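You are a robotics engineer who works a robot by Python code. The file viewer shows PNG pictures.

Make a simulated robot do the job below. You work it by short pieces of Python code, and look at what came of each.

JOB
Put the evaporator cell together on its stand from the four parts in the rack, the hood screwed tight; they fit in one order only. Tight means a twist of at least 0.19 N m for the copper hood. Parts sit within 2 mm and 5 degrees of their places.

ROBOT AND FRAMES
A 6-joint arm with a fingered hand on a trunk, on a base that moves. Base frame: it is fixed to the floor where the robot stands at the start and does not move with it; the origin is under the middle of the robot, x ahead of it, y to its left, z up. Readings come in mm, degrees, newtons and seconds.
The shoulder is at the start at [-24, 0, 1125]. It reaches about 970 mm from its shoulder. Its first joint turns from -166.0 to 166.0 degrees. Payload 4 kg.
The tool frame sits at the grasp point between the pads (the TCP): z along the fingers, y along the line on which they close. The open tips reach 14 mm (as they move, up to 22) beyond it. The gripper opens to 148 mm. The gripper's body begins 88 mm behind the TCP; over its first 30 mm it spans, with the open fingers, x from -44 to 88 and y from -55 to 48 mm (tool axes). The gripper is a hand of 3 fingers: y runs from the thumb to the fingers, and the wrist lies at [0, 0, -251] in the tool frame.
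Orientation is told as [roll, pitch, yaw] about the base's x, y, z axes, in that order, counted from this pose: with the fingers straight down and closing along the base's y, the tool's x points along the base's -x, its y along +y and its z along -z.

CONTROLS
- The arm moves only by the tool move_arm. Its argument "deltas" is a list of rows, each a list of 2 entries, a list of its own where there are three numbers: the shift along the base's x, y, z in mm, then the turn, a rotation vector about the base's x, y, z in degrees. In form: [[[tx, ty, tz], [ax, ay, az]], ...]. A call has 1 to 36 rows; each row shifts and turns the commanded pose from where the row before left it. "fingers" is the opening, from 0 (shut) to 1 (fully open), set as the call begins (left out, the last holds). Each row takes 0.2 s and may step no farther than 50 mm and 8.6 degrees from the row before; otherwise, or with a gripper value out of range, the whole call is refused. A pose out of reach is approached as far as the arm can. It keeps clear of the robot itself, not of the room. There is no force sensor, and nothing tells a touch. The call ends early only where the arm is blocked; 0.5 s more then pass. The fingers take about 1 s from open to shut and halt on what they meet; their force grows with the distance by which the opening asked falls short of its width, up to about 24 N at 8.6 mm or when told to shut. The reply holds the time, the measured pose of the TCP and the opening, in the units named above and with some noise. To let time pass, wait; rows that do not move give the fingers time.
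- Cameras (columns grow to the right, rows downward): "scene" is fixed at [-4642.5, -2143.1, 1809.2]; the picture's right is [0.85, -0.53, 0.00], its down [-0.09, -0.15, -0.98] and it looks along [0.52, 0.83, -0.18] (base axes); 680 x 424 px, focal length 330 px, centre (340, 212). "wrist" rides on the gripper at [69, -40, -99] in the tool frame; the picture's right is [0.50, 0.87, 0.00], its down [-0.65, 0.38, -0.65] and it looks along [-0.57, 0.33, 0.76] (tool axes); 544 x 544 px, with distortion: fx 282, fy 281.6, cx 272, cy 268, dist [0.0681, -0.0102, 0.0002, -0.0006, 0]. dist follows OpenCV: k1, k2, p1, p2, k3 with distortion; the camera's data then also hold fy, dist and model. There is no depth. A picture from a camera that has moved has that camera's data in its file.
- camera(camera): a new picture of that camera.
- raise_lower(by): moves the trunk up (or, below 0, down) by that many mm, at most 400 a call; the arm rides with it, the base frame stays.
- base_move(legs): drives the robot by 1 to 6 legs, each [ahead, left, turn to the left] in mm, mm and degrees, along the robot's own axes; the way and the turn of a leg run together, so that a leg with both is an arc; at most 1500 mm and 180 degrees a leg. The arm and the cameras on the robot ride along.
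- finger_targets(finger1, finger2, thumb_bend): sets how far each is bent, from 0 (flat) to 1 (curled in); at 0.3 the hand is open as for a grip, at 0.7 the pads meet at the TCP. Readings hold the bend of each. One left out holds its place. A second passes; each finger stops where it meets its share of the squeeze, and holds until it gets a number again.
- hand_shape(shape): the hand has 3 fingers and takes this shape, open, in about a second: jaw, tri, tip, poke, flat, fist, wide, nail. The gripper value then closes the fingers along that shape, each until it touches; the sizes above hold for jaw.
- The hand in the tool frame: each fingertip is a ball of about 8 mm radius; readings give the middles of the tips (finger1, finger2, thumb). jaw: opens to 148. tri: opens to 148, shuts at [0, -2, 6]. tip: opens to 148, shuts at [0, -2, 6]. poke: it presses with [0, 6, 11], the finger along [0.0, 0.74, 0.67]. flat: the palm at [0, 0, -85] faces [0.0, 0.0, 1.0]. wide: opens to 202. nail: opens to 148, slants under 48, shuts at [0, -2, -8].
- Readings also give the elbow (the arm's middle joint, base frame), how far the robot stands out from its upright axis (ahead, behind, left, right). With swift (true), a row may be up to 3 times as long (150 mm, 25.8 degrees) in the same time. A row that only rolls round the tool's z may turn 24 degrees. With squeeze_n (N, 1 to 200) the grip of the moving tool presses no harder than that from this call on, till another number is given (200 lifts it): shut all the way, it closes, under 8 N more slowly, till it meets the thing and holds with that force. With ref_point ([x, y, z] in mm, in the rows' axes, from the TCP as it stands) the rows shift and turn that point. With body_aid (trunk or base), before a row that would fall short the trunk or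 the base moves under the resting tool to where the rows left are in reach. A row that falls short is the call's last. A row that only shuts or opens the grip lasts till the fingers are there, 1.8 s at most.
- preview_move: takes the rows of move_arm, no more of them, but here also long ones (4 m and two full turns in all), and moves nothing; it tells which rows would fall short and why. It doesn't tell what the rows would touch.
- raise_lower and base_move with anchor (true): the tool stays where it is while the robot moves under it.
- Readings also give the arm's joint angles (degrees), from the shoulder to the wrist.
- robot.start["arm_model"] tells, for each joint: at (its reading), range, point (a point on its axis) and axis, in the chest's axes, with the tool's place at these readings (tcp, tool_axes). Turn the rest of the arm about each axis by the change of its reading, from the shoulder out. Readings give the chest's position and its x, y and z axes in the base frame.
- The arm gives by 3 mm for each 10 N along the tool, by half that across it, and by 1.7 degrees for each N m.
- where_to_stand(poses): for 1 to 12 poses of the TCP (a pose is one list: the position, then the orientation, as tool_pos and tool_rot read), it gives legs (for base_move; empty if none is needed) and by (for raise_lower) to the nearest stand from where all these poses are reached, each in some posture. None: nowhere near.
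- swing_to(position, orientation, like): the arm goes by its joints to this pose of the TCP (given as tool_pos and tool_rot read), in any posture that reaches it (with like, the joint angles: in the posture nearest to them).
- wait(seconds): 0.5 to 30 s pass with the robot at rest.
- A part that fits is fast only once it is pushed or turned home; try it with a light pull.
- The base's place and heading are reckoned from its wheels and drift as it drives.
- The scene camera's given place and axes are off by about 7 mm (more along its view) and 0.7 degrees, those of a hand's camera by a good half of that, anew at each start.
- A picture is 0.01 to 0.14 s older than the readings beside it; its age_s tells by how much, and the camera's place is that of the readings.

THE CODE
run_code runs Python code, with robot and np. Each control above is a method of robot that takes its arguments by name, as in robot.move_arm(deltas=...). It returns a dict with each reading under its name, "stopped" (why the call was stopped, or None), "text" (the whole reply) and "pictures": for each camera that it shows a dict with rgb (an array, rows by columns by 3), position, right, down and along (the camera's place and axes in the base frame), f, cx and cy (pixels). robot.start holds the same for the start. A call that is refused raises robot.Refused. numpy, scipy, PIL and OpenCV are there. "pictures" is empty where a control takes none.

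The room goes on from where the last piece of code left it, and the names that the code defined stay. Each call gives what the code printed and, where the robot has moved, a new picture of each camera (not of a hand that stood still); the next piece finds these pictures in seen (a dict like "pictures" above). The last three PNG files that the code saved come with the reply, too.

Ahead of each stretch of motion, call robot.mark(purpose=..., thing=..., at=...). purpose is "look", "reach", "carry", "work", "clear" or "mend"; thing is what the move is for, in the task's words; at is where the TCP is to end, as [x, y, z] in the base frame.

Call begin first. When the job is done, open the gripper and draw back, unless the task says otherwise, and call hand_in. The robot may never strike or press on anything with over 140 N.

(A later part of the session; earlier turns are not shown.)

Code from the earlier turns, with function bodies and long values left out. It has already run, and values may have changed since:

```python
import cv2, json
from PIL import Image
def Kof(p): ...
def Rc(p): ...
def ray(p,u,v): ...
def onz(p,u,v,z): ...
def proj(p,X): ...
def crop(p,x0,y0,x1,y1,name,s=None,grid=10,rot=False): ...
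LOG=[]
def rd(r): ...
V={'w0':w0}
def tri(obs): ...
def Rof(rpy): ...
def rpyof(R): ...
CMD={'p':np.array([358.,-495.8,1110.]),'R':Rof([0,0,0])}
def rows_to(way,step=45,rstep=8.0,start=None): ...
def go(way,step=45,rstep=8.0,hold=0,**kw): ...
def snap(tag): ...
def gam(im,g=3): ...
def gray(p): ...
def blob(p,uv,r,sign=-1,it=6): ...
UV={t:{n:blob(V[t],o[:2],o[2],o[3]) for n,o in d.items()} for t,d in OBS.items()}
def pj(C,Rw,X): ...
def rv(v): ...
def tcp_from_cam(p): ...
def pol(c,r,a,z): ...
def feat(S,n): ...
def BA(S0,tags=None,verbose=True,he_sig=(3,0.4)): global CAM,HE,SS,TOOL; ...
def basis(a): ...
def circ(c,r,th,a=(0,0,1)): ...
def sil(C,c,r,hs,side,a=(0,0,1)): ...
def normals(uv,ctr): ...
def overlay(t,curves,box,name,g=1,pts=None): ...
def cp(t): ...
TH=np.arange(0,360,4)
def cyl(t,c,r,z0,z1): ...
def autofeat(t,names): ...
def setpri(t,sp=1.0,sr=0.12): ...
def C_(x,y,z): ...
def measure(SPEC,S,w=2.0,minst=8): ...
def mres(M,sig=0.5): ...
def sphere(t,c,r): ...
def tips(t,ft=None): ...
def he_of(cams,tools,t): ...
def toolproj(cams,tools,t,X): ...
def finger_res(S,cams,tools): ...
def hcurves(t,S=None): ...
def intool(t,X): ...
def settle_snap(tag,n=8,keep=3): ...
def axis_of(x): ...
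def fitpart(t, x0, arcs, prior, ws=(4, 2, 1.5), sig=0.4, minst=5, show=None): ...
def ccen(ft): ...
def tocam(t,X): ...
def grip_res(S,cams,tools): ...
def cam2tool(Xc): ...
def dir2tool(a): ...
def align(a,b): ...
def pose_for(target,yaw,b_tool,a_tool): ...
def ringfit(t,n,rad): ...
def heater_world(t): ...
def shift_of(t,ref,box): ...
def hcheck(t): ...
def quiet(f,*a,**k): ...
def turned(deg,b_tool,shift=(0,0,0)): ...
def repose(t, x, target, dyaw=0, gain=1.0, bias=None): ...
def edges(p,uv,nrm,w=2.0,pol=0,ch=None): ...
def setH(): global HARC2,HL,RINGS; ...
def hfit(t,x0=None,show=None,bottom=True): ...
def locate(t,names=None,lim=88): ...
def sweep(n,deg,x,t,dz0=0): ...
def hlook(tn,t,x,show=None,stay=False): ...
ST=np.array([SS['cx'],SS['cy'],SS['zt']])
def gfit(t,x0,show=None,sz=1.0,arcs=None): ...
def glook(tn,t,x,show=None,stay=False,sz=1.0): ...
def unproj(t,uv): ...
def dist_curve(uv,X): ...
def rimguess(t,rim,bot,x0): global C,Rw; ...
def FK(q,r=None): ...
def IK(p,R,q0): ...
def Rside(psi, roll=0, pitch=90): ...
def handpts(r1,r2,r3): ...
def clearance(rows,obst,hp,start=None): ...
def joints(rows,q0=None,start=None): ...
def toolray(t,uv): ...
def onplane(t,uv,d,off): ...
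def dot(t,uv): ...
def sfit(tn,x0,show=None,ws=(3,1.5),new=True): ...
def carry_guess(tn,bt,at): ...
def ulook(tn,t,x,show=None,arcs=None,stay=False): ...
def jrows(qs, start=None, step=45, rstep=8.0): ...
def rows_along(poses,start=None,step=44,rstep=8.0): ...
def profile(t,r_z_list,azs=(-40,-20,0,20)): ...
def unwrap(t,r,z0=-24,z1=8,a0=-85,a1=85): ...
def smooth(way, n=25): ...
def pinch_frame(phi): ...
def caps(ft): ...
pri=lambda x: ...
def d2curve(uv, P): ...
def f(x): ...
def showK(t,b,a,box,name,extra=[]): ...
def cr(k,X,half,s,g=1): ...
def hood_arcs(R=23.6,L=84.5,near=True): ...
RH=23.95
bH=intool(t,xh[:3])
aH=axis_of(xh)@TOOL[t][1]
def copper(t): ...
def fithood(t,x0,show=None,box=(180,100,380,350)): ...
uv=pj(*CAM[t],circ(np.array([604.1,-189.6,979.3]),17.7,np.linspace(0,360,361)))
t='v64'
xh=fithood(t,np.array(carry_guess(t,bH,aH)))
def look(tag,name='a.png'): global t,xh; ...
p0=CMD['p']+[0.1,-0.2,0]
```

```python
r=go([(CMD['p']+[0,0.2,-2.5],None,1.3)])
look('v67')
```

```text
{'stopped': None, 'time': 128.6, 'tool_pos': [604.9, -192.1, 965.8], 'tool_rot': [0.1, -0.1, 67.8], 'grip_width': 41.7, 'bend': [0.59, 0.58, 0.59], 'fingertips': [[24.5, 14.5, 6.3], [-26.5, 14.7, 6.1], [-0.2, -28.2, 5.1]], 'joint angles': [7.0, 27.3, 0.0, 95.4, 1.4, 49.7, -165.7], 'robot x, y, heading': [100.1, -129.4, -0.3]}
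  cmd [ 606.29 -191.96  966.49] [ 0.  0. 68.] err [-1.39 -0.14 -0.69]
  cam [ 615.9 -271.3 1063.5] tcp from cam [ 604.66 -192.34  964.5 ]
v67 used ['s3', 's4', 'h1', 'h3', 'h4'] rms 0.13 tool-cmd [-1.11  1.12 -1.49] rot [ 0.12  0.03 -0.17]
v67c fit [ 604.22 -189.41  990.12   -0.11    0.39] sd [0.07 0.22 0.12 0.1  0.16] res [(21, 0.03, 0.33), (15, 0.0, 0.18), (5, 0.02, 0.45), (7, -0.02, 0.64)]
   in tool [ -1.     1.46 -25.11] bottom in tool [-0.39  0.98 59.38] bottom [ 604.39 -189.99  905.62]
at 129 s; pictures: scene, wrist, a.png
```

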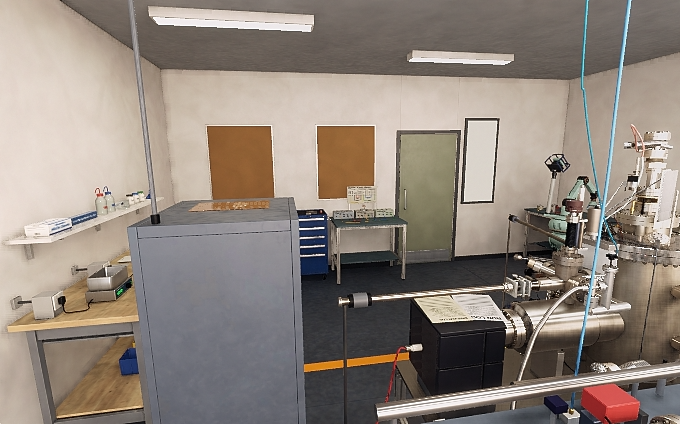

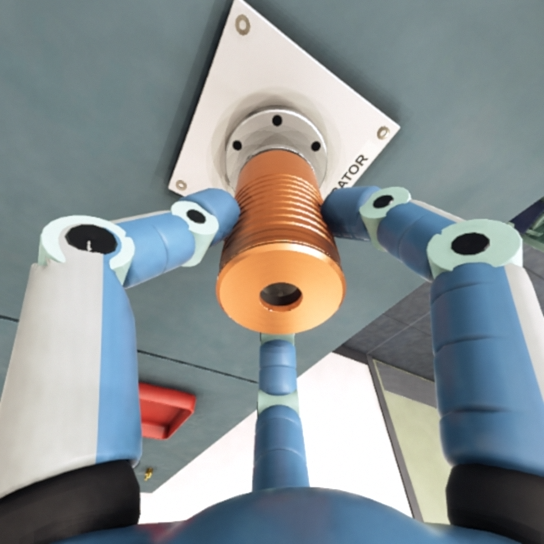

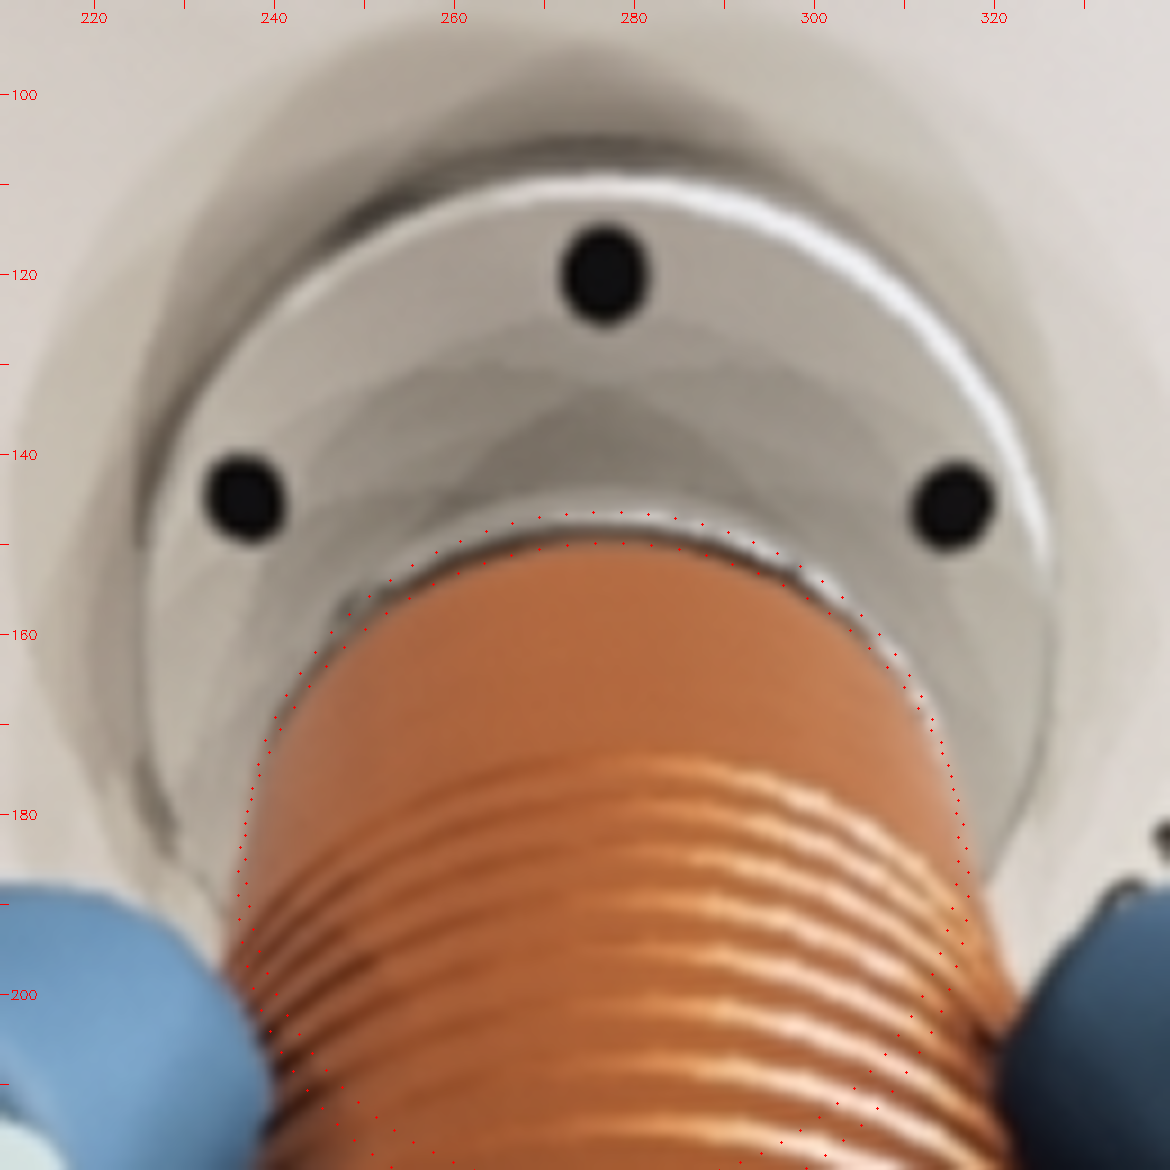

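```python
BT=np.array([-0.75,1.25,0])
def screw_rows(deg,dz,st=8.4,shift=(0,0)):
    n=int(np.ceil(abs(deg)/st)); way=[]
    for k in range(1,n+1):
        q,Q=turned(deg*k/n,BT,(shift[0]*k/n,shift[1]*k/n,dz*k/n)); way.append((q,Q))
    return way
def screw(deg,dz,st=8.4,shift=(0,0),**kw):
    return go(screw_rows(deg,dz,st,shift),rstep=8.55,**kw)
robot.mark(purpose='work',thing='copper hood',at=[604.4,-189.8,961])
r=screw(-117,-1.5)
look('v68')
```

```text
{'stopped': None, 'time': 131.8, 'tool_pos': [603.3, -190.6, 964.0], 'tool_rot': [0.1, -0.1, -49.3], 'grip_width': 42.1, 'bend': [0.59, 0.58, 0.59], 'fingertips': [[23.7, 14.7, 6.3], [-26.1, 16.1, 5.7], [-0.3, -27.0, 4.8]], 'joint angles': [6.8, 27.0, 0.0, 96.1, 1.1, 49.2, -48.1], 'robot x, y, heading': [100.1, -129.4, -0.3]}
  cmd [ 603.98 -191.05  964.99] [  0.   0. -49.] err [-0.68  0.45 -0.99]
  cam [ 527.9 -164.  1062.7] tcp from cam [ 603.36 -189.83  963.7 ]
v68 used ['s1', 's2', 'h1', 'h2', 'h6x'] rms 0.15 tool-cmd [-1.29  0.34 -0.82] rot [-0.03 -0.05 -0.27]
v68c fit [ 604.49 -189.97  989.56    0.16   -0.15] sd [0.19 0.09 0.12 0.14 0.11] res [(21, 0.06, 0.4), (15, 0.02, 0.24), (8, -0.16, 0.41), (6, 0.02, 0.65)]
   in tool [ -0.64   1.85 -25.39] bottom in tool [-0.24  1.8  59.11] bottom [ 604.26 -189.75  905.06]
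at 132 s; pictures: scene, wrist, a.png
```

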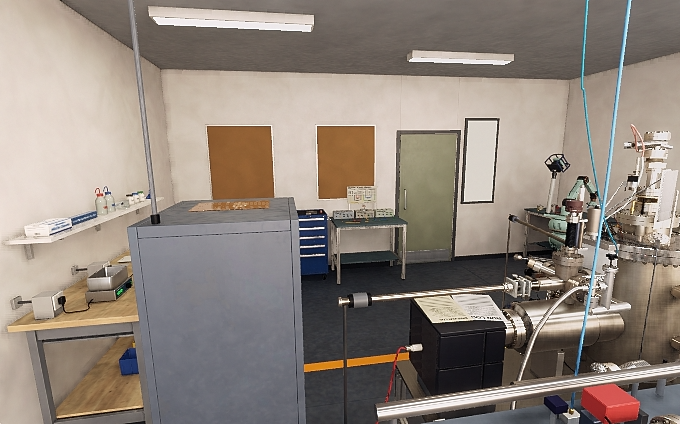

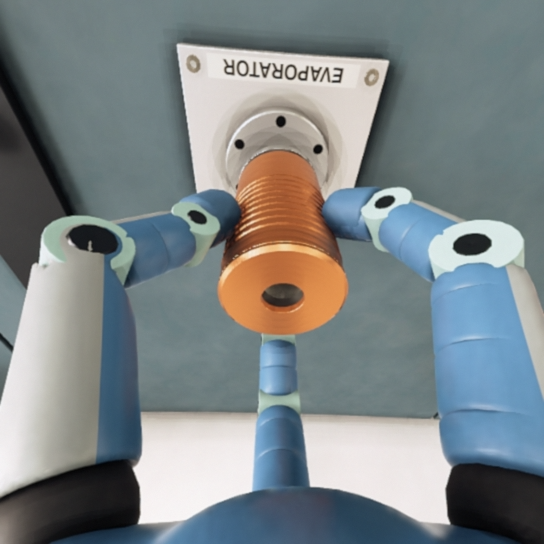

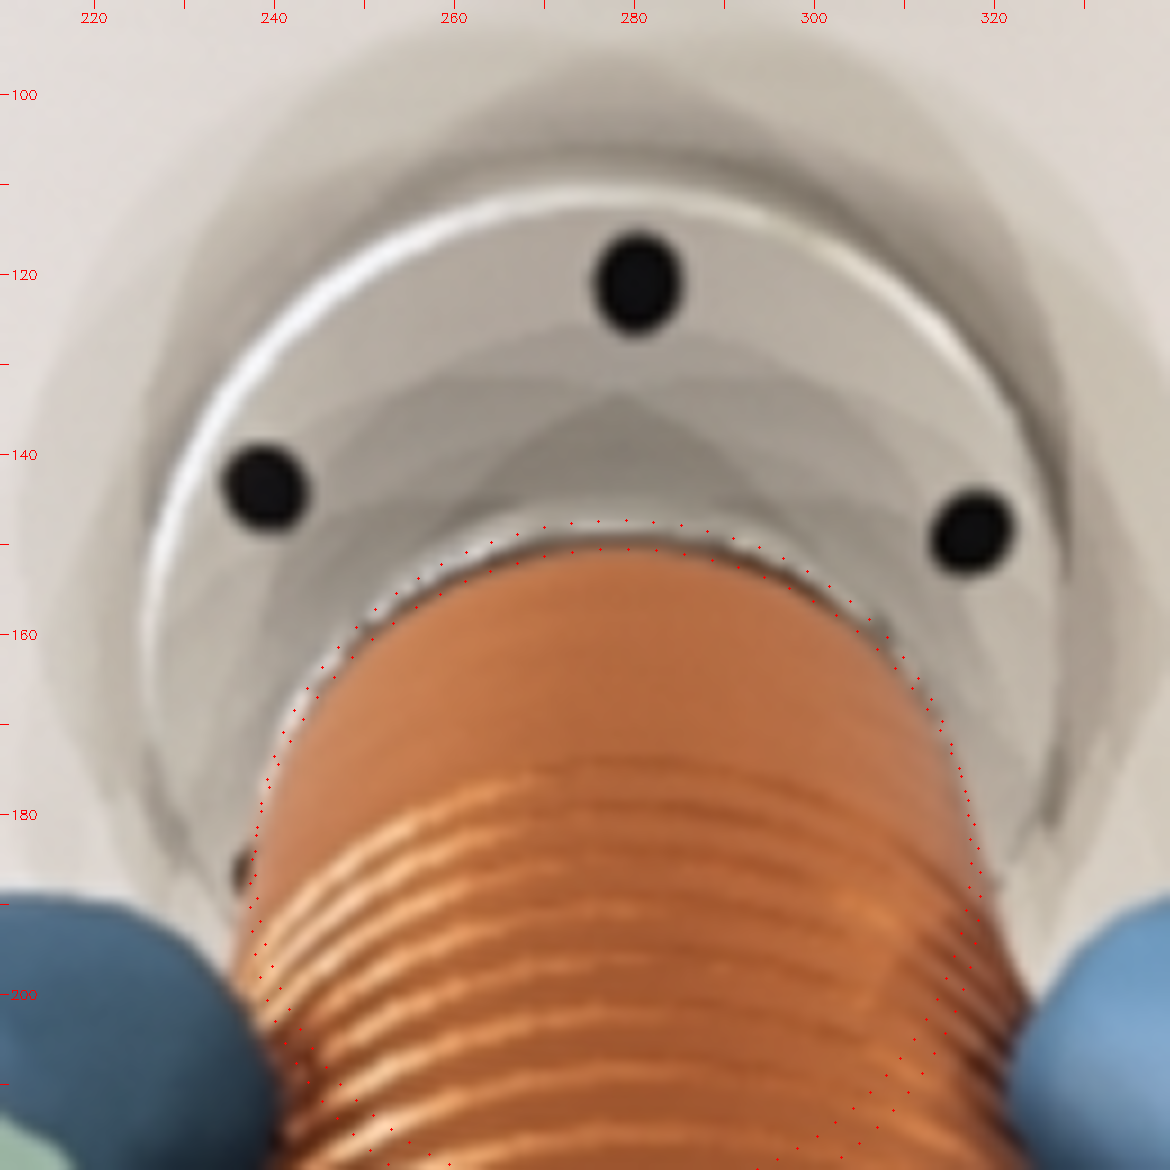

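```python
BT=np.array([-0.55,1.6,0])
r=screw(-120,-0.5)
look('v69')
```

```text
{'stopped': None, 'time': 135.3, 'tool_pos': [606.1, -188.1, 964.6], 'tool_rot': [-0.1, 0.1, -169.4], 'grip_width': 42.1, 'bend': [0.59, 0.58, 0.59], 'fingertips': [[24.6, 15.3, 6.6], [-26.1, 16.1, 5.7], [-0.1, -26.7, 6.1]], 'joint angles': [6.6, 27.3, 0.0, 95.6, 1.3, 49.5, 72.1], 'robot x, y, heading': [100.2, -129.4, -0.3]}
  cmd [ 605.78 -188.74  964.49] [   0.    0. -169.] err [0.32 0.64 0.11]
  cam [ 664.9 -138.1 1063.7] tcp from cam [ 604.8  -190.53  964.7 ]
v69 used ['s2', 's4', 'h4', 'h5', 'h6x'] rms 0.19 tool-cmd [-1.55  0.59 -0.58] rot [ 0.06 -0.01 -0.36]
v69c fit [ 604.15 -190.19  989.5    -0.39   -0.35] sd [0.15 0.15 0.12 0.12 0.12] res [(15, -0.12, 0.51), (15, 0.02, 0.17), (7, -0.17, 0.52), (6, 0.23, 0.64)]
   in tool [ -0.44   1.96 -25.59] bottom in tool [ 0.19  1.64 58.91] bottom [ 604.73 -189.67  905.  ]
at 135 s; pictures: scene, wrist, a.png
```

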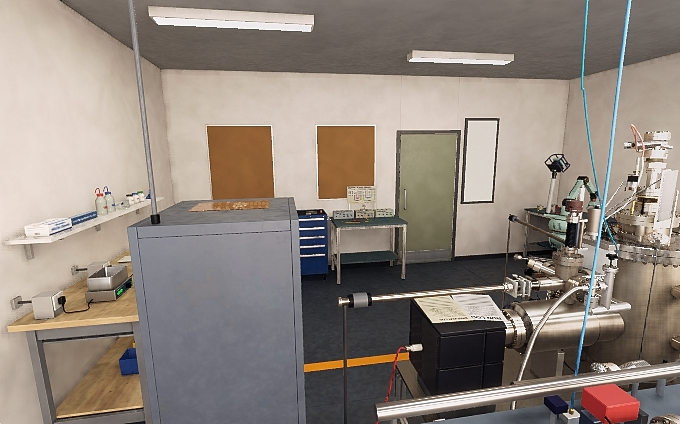

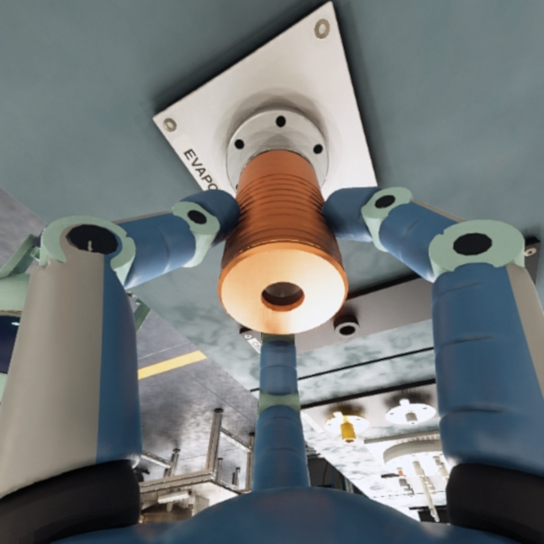

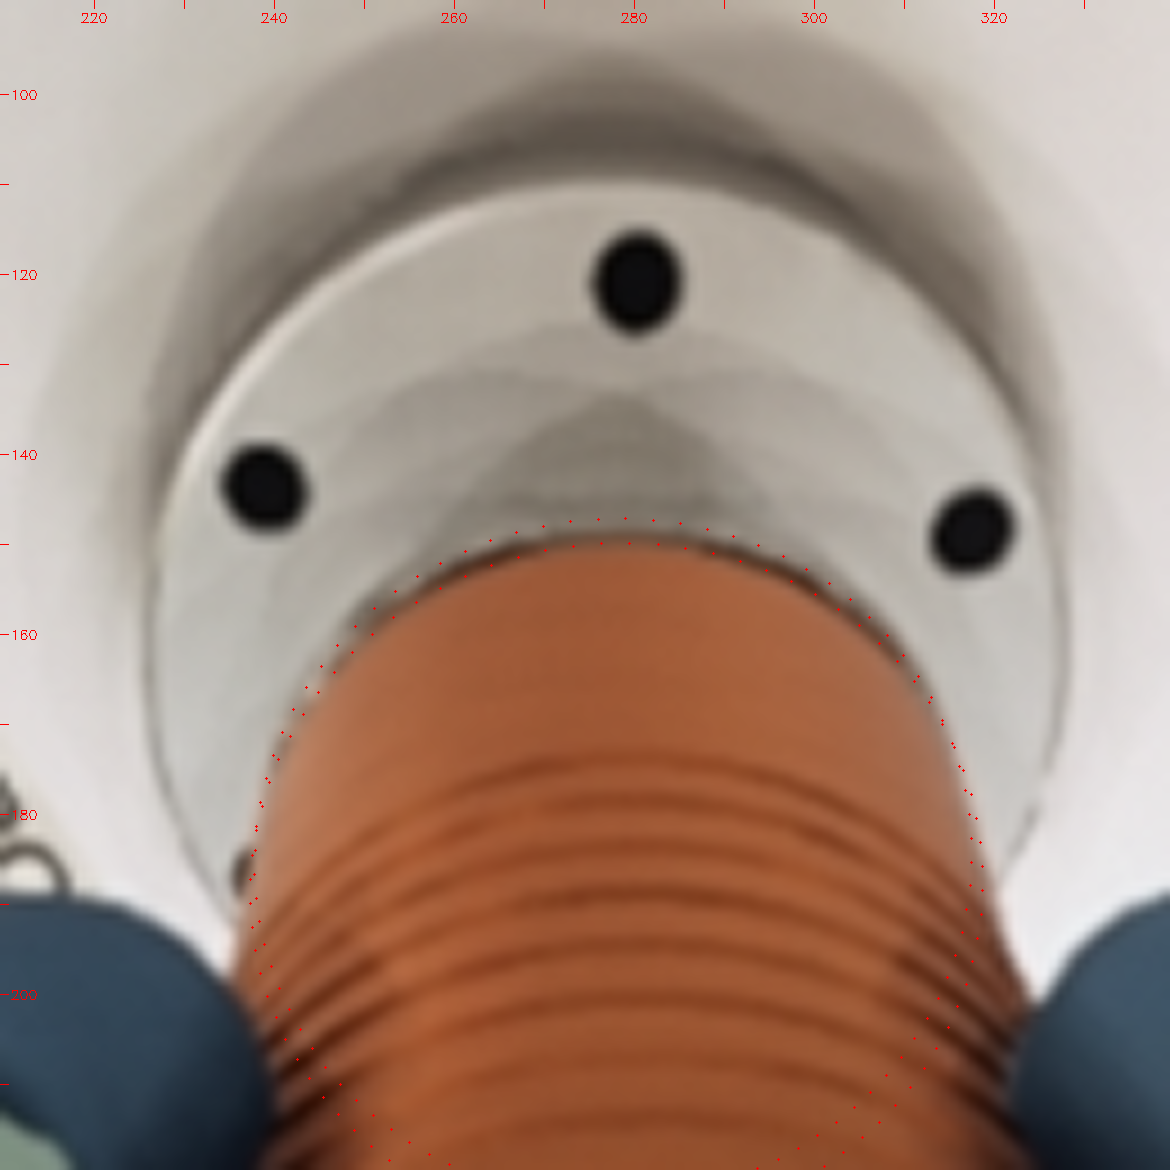

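```python
for k in ['v65','v66','v67','v68','v69']:
    print(k,{n:np.round(u,2).tolist() for n,u in UV[k].items() if n[0]=='h'},TOOL[k][0])
for n in ['h1','h2','h3','h4','h5','h6x']: X=feat(SS,n); print(n,X-ST,np.hypot(*(X-ST)[:2]))
# profiles across the gap at the front
import matplotlib
```

```text
v65 {'h1': [315.45, 142.98], 'h3': [277.47, 117.55], 'h4': [238.25, 142.14]} [ 605.76 -190.66  970.16]
v66 {'h1': [314.86, 145.36], 'h3': [276.39, 119.84], 'h4': [236.68, 144.56]} [ 605.09 -191.16  966.66]
v67 {'h1': [315.49, 145.81], 'h3': [276.71, 120.05], 'h4': [236.71, 144.92]} [ 605.18 -190.84  965.01]
v68 {'h1': [238.88, 143.72], 'h2': [280.42, 121.03], 'h6x': [317.58, 148.77]} [ 602.69 -190.71  964.17]
v69 {'h4': [317.56, 148.66], 'h5': [280.36, 120.9], 'h6x': [238.88, 143.75]} [ 604.23 -188.15  963.91]
h1 [-23.4  -17.96 -48.94] 29.499015991953986
h2 [-27.25  11.29 -48.94] 29.49901599195404
h3 [  3.85 -29.25 -48.94] 29.499015991954007
h4 [ 27.25 -11.29 -48.94] 29.49901599195404
h5 [ 23.4   17.96 -48.94] 29.499015991953986
h6x [ -3.85  29.25 -48.94] 29.499015991954007
Traceback (most recent call last):
  File "code130", line 5, in <module>
    import matplotlib
ModuleNotFoundError: No module named 'matplotlib'
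at 135 s; pictures: none, as the robot has not moved
```

```python
ims=[]
for k in ['v66','v67','v68','v69']:
    a=V[k]['rgb']; ims.append(np.hstack([cv2.resize(np.ascontiguousarray(a[138:160,255:300]),(630,308),interpolation=cv2.INTER_CUBIC),cv2.resize(np.ascontiguousarray(gam(a,0.6)[276:316,252:312]),(462,308),interpolation=cv2.INTER_CUBIC)]))
Image.fromarray(np.vstack(ims)).save('a.png')
for k in ['v66','v67','v68','v69']:
    print(k,gray(V[k])[142:155,274:281].mean(1).round(0))
```

```text
v66 [120. 128. 150. 159. 157. 116.  83.  81.  98. 122. 125. 123. 123.]
v67 [118. 122. 136. 146. 158. 170. 114.  87. 107. 119. 119. 118. 118.]
v68 [128. 129. 132. 142. 149. 160. 169. 117.  98. 119. 124. 122. 120.]
v69 [123. 124. 122. 115. 113. 115. 111.  88.  91.  99. 100. 100. 101.]
at 135 s; pictures: a.png
```

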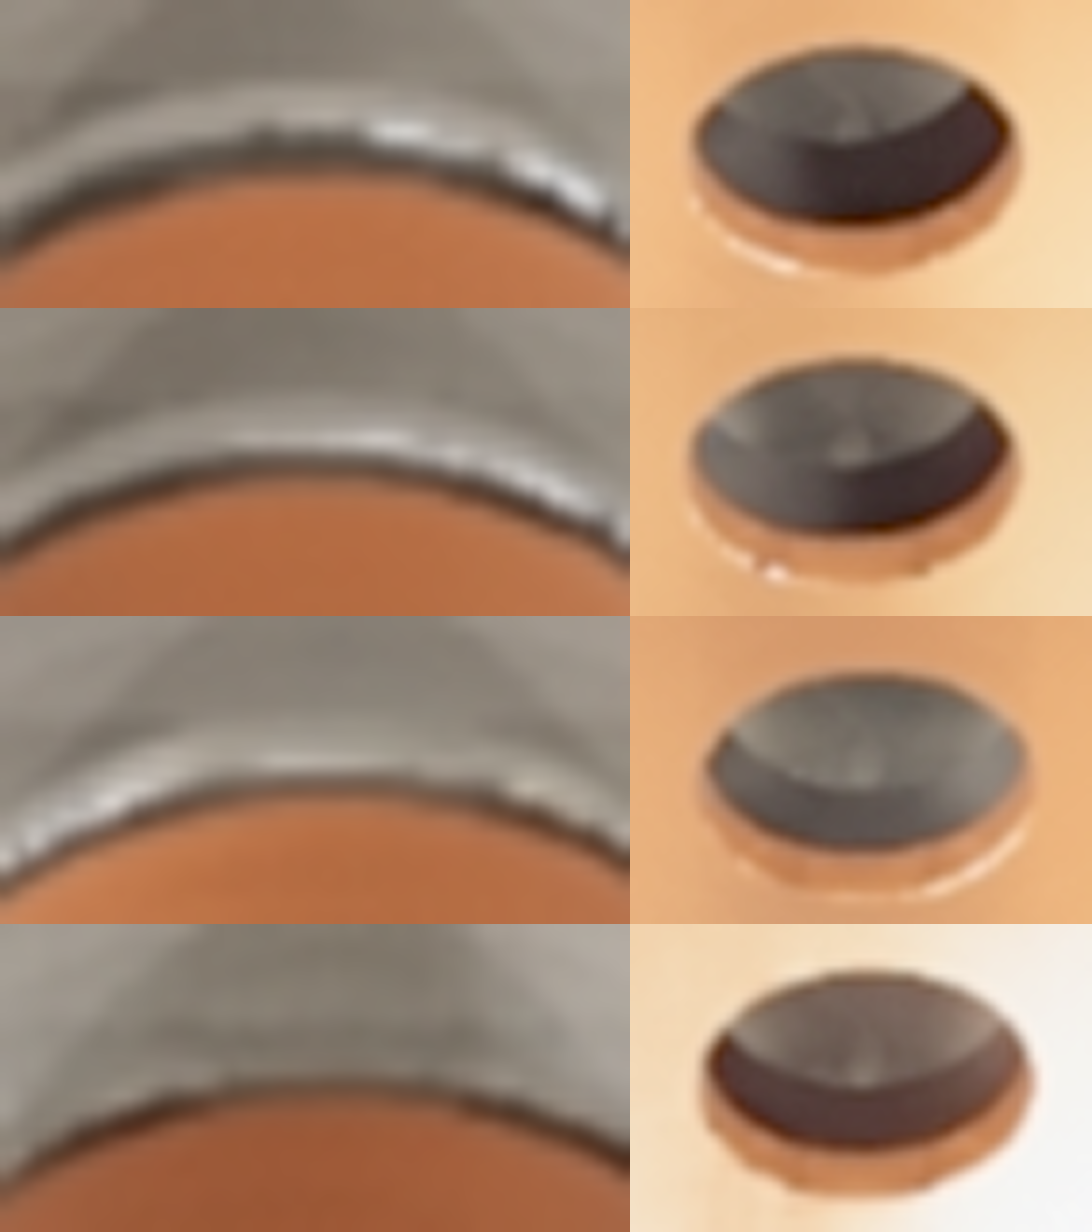

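```python
BT=np.array([-0.3,1.8,0])
r=screw(-95,-0.4)
look('v70')
def hole_strip(keys):
    ims=[]
    for k in keys:
        a=V[k]['rgb']; ims.append(np.hstack([cv2.resize(np.ascontiguousarray(a[138:160,255:300]),(630,308),interpolation=cv2.INTER_CUBIC),cv2.resize(np.ascontiguousarray(gam(a,0.6)[276:316,252:312]),(462,308),interpolation=cv2.INTER_CUBIC)]))
    Image.fromarray(np.vstack(ims)).save('b.png')
hole_strip(['v68','v69','v70'])
```

```text
{'stopped': None, 'time': 138.0, 'tool_pos': [606.1, -190.8, 964.6], 'tool_rot': [-0.1, 0.0, 96.0], 'grip_width': 41.9, 'bend': [0.59, 0.58, 0.59], 'fingertips': [[24.6, 15.3, 6.6], [-26.1, 16.1, 5.7], [-0.1, -26.7, 6.1]], 'joint angles': [6.8, 27.5, 0.0, 95.4, 1.3, 49.4, 166.4], 'robot x, y, heading': [100.1, -129.4, -0.3]}
  cmd [ 607.65 -190.67  964.09] [ 0.  0. 96.] err [-1.55 -0.13  0.51]
  cam [ 651.9 -256.1 1062.6] tcp from cam [ 604.91 -191.66  963.6 ]
v70 used ['s3', 's4', 'h3', 'h4'] rms 0.14 tool-cmd [-1.61  0.71 -0.7 ] rot [ 0.06 -0.06  0.02]
v70c fit [ 604.75 -190.51  989.02    0.1    -0.42] sd [0.14 0.15 0.11 0.12 0.12] res [(21, 0.08, 0.4), (15, 0.03, 0.23), (6, 0.02, 0.65), (8, -0.16, 0.4)]
   in tool [  0.39   1.32 -25.63] bottom in tool [-0.16  1.49 58.86] bottom [ 604.61 -189.89  904.53]
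at 138 s; pictures: scene, wrist, a.png, b.png
```

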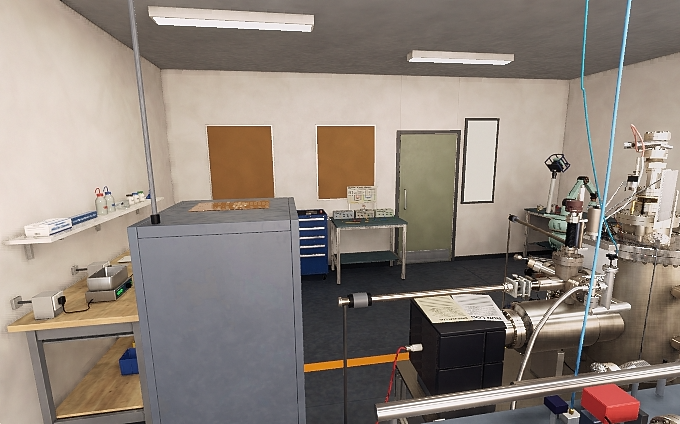

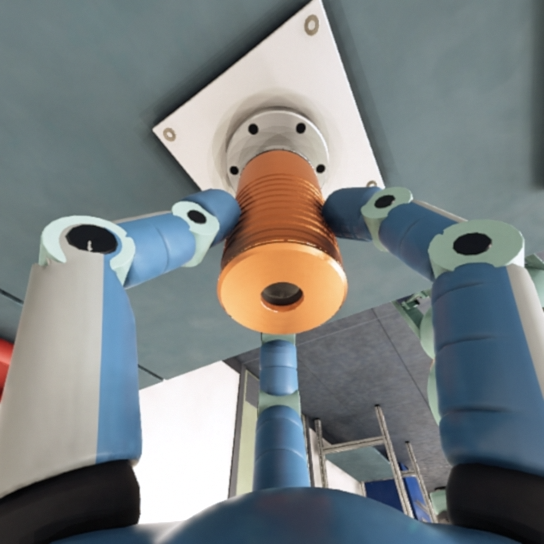

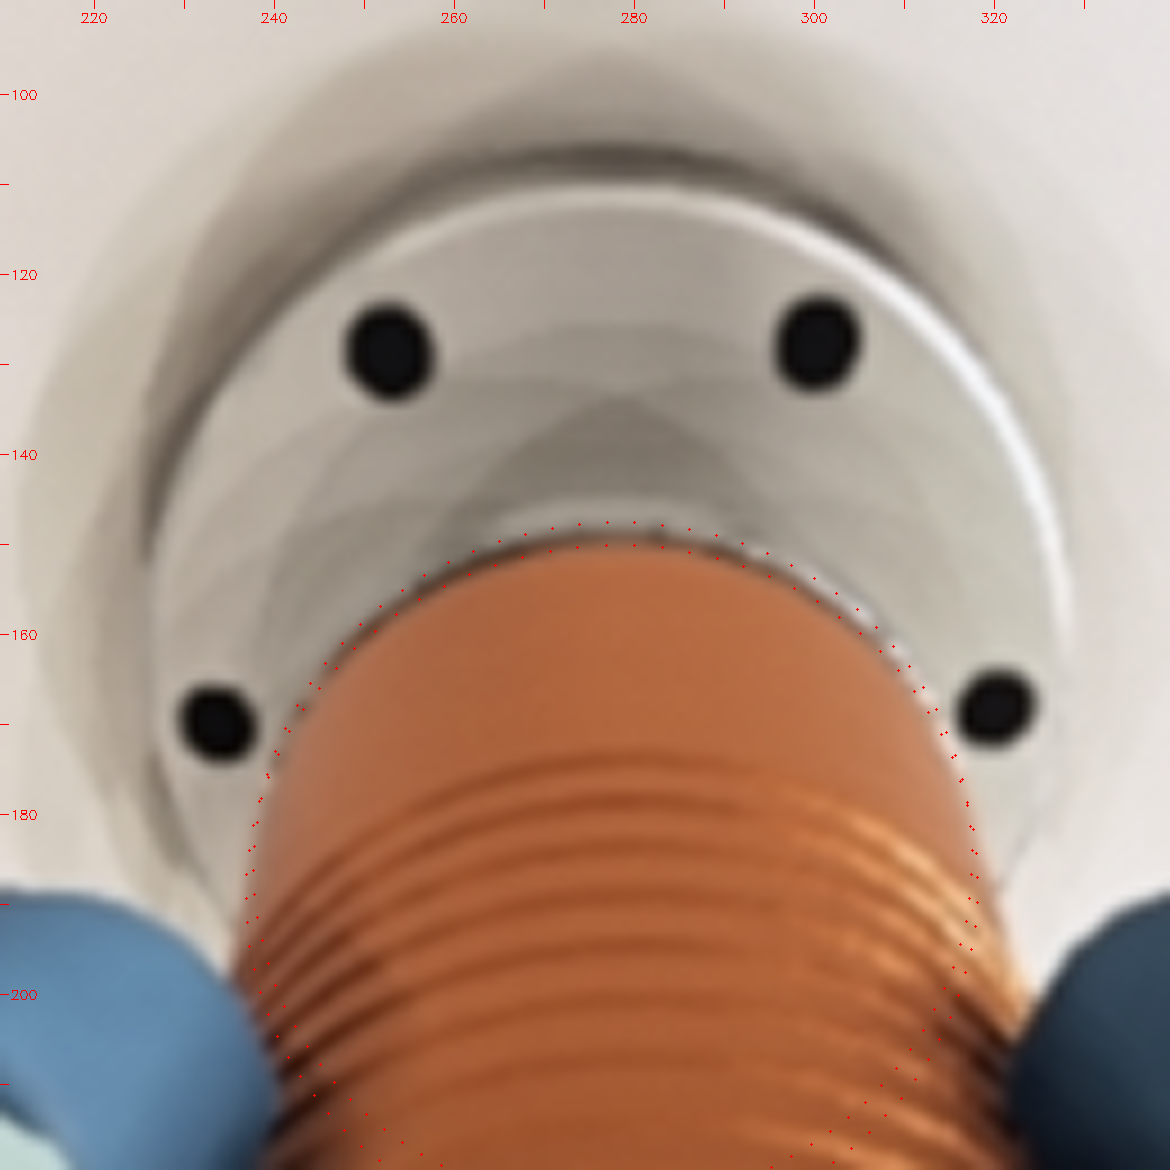

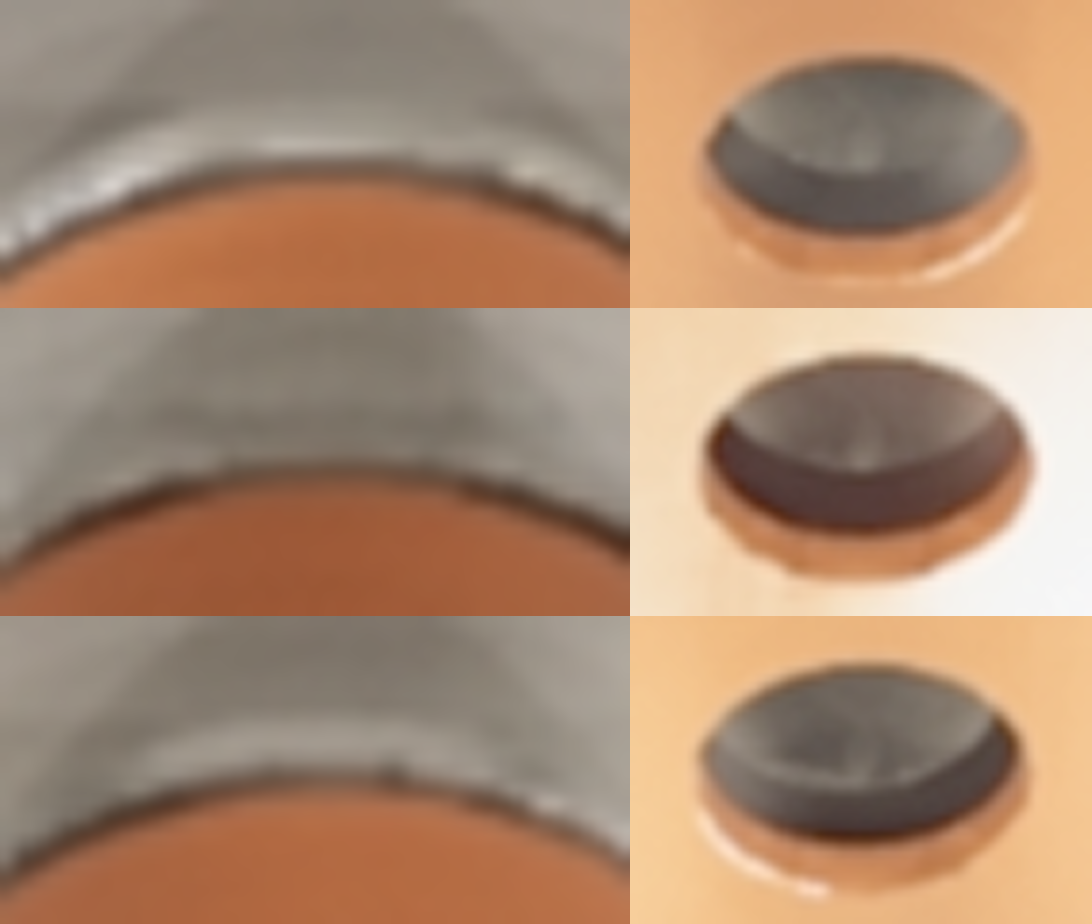

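```python
def raw(rows,**kw):
    p,R=CMD['p'].copy(),CMD['R'].copy()
    for d,a in rows: p=p+d; R=rv(a)@R
    r=robot.move_arm(deltas=rows,**kw); LOG.append(r); CMD['p'],CMD['R']=p,R; rd(r)
    print('  cmd',p,rpyof(R),'err',np.array(r['tool_pos'])-p,'yaw lag',round((r['tool_rot'][2]-rpyof(R)[2]+180)%360-180,2)); return r
def roll_rows(angles): return [[[0,0,0],[0,0,float(a)]] for a in angles]
pc=np.array([605.8,-190.5,964.0])
robot.mark(purpose='reach',thing='copper hood',at=[604.4,-189.8,963])
back=[8,18]+[23.5]*12+[16,8]; print(sum(back))
r=raw([[(pc-CMD['p']).tolist(),[0,0,0]],[[0,0,0],[0,0,0]]]+roll_rows(back),fingers=0.40)
look('v71'); hole_strip(['v67','v70','v71'])
```

```text
332.0
{'stopped': None, 'time': 141.9, 'tool_pos': [605.0, -190.6, 963.4], 'tool_rot': [0.1, 0.0, 68.1], 'grip_width': 59.6, 'bend': [0.54, 0.54, 0.54], 'fingertips': [[33.1, 18.5, 6.5], [-32.5, 18.7, 6.4], [0.1, -37.8, 5.4]], 'joint angles': [6.7, 27.5, 0.0, 95.5, 1.1, 49.5, -165.4], 'robot x, y, heading': [100.1, -129.4, -0.3]}
  cmd [ 605.8 -190.5  964. ] [ 0.  0. 68.] err [-0.8 -0.1 -0.6] yaw lag 0.1
  cam [ 616.2 -268.4 1062.2] tcp from cam [ 604.96 -189.44  963.2 ]
v71 used ['s3', 'h1', 'h3', 'h4'] rms 0.12 tool-cmd [-1.04  1.69 -1.21] rot [ 0.03  0.09 -0.02]
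v71c fit [ 604.09 -189.42  988.61   -0.18    0.35] sd [0.08 0.2  0.12 0.1  0.15] res [(21, 0.02, 0.39), (15, 0.01, 0.19), (7, 0.0, 0.72), (8, -0.09, 0.63)]
   in tool [  0.81   0.43 -25.82] bottom in tool [ 1.18 -0.15 58.68] bottom [ 604.35 -189.94  904.11]
at 142 s; pictures: scene, wrist, a.png, b.png
```

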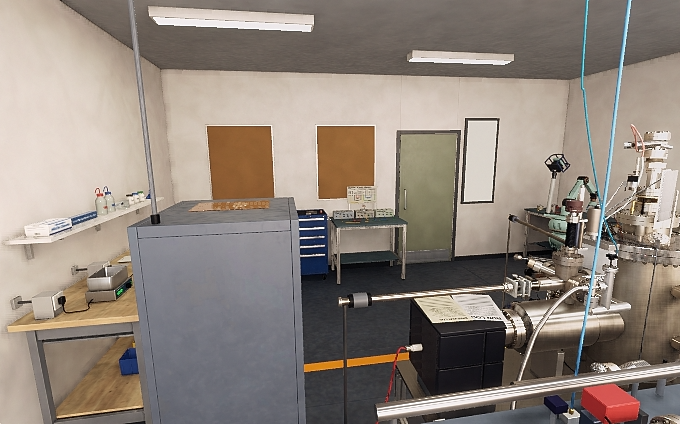

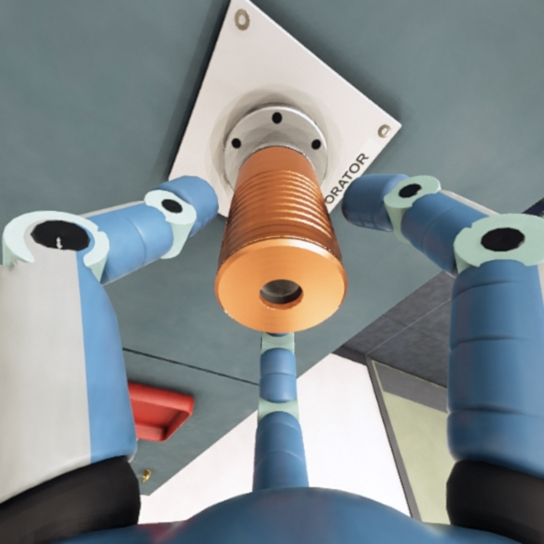

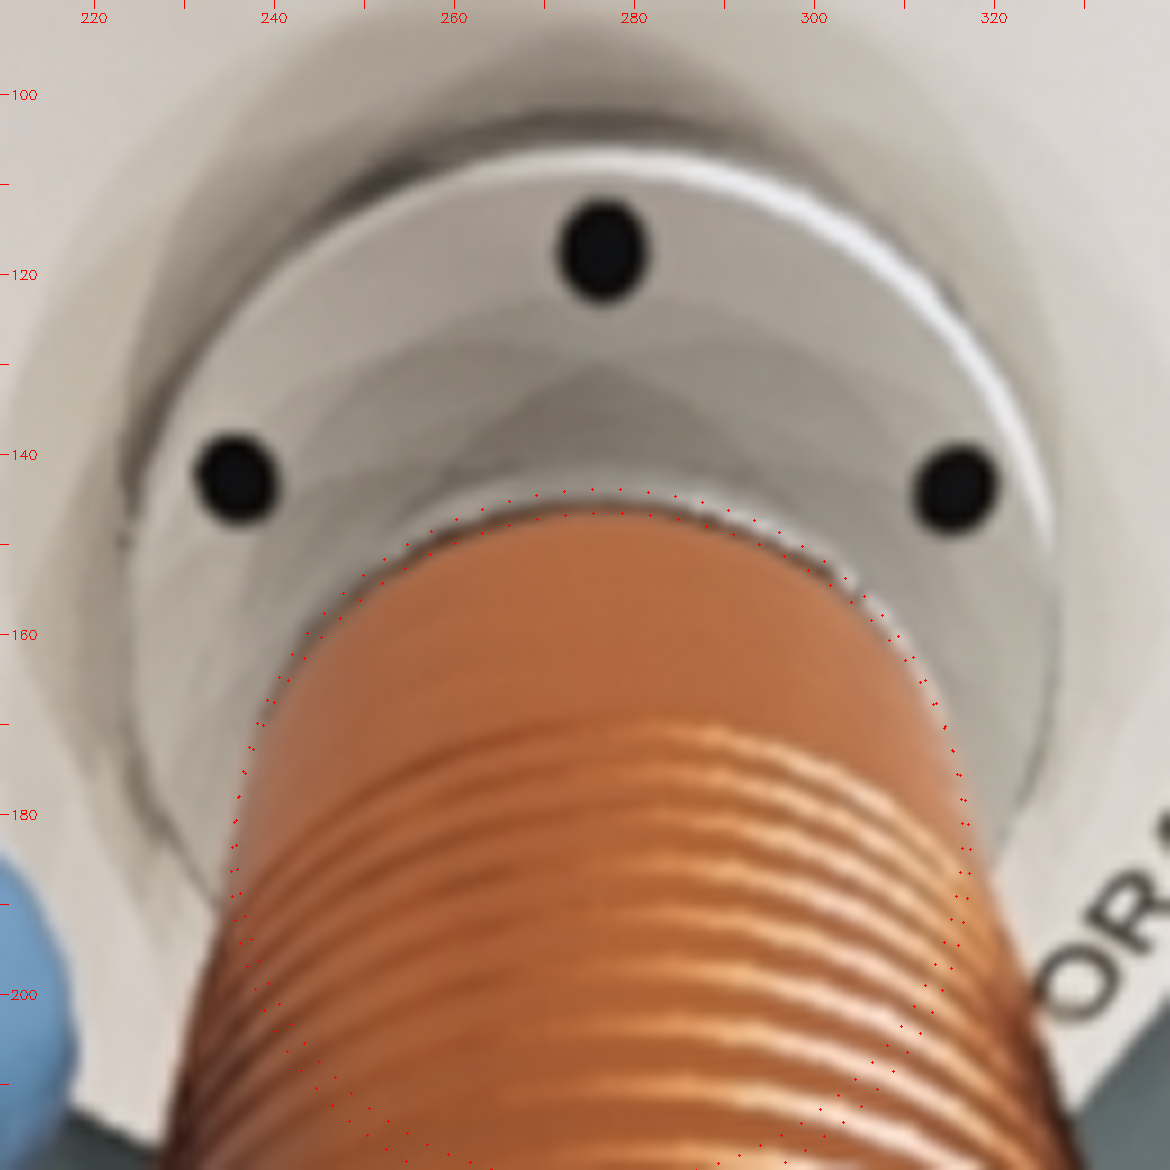

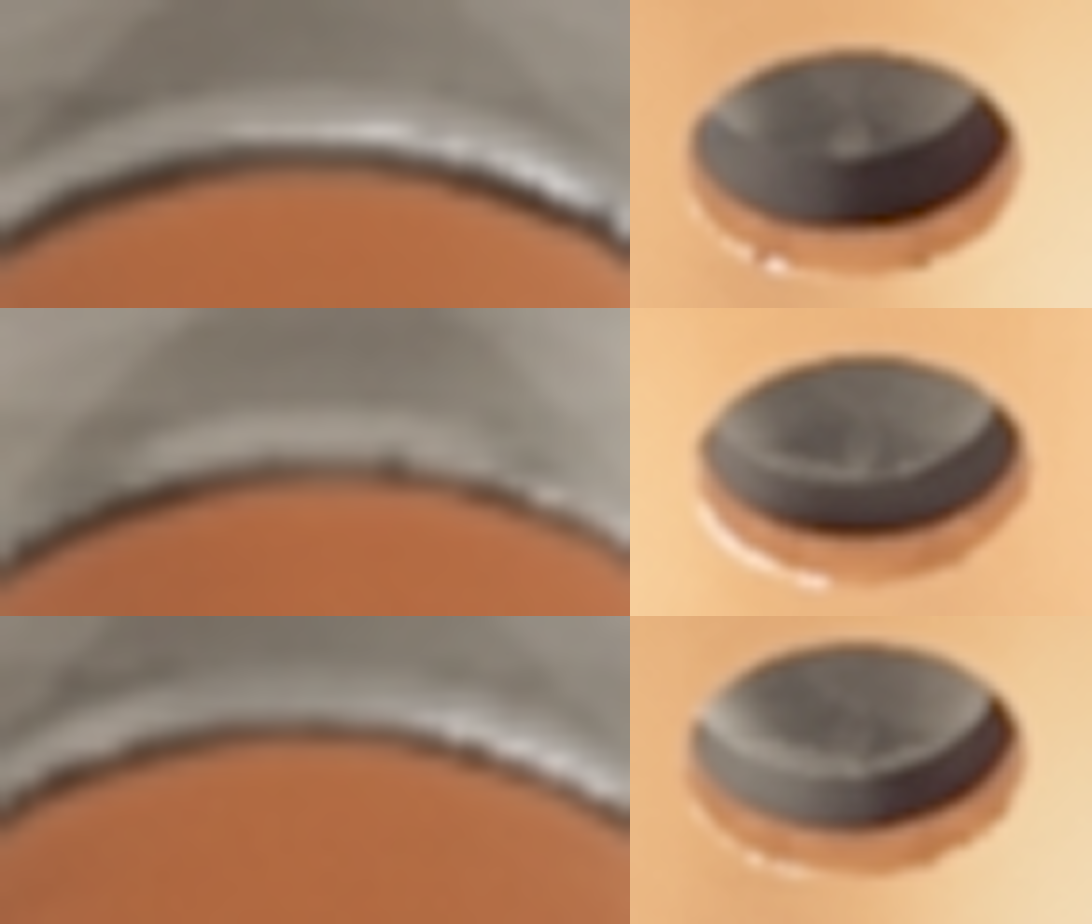

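```python
robot.mark(purpose='work',thing='copper hood',at=[604.4,-189.8,962])
r=raw([[[-0.3,-0.6,0],[0,0,0]]]+[[[0,0,0],[0,0,0]]]*2,fingers=0.0,squeeze_n=12)
r=raw([[[0,0,-0.9],[0,0,-6]]]+roll_rows([-12,-16,-16,-16,-16,-16,-12,-6]))
look('v72'); hole_strip(['v68','v71','v72'])
```

```text
{'stopped': None, 'time': 143.5, 'tool_pos': [604.9, -190.3, 962.7], 'tool_rot': [0.1, -0.1, 68.0], 'grip_width': 42.6, 'bend': [0.59, 0.59, 0.58], 'fingertips': [[23.2, 13.5, 6.1], [-25.2, 14.7, 4.8], [-0.2, -28.5, 6.0]], 'joint angles': [6.8, 27.4, 0.0, 95.7, 1.1, 49.4, -165.3], 'robot x, y, heading': [100.2, -129.4, -0.3]}
  cmd [ 605.5 -191.1  964. ] [ 0.  0. 68.] err [-0.6  0.8 -1.3] yaw lag 0.0
{'stopped': None, 'time': 145.8, 'tool_pos': [605.1, -190.5, 962.2], 'tool_rot': [-0.2, -0.1, -48.1], 'grip_width': 42.7, 'bend': [0.59, 0.59, 0.59], 'fingertips': [[24.2, 13.6, 5.8], [-25.8, 16.0, 4.9], [-0.2, -28.5, 6.0]], 'joint angles': [6.7, 27.5, 0.0, 95.8, 1.1, 49.3, -49.3], 'robot x, y, heading': [100.1, -129.4, -0.3]}
  cmd [ 605.5 -191.1  963.1] [  0.   0. -48.] err [-0.4  0.6 -0.9] yaw lag -0.1
  cam [ 527.9 -166.3 1060.6] tcp from cam [ 603.8  -190.81  961.6 ]
v72 used ['s1', 's2', 'h1', 'h2', 'h6x'] rms 0.14 tool-cmd [-1.46  0.76 -1.22] rot [-0.07  0.06 -0.12]
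v72c fit [ 604.37 -189.82  988.19    0.03   -0.1 ] sd [0.18 0.09 0.11 0.13 0.11] res [(21, 0.06, 0.38), (15, 0.01, 0.2), (8, -0.17, 0.48), (6, 0.0, 0.69)]
   in tool [  0.16   0.55 -26.31] bottom in tool [ 0.31  0.75 58.19] bottom [ 604.32 -189.68  903.69]
at 146 s; pictures: scene, wrist, a.png, b.png
```

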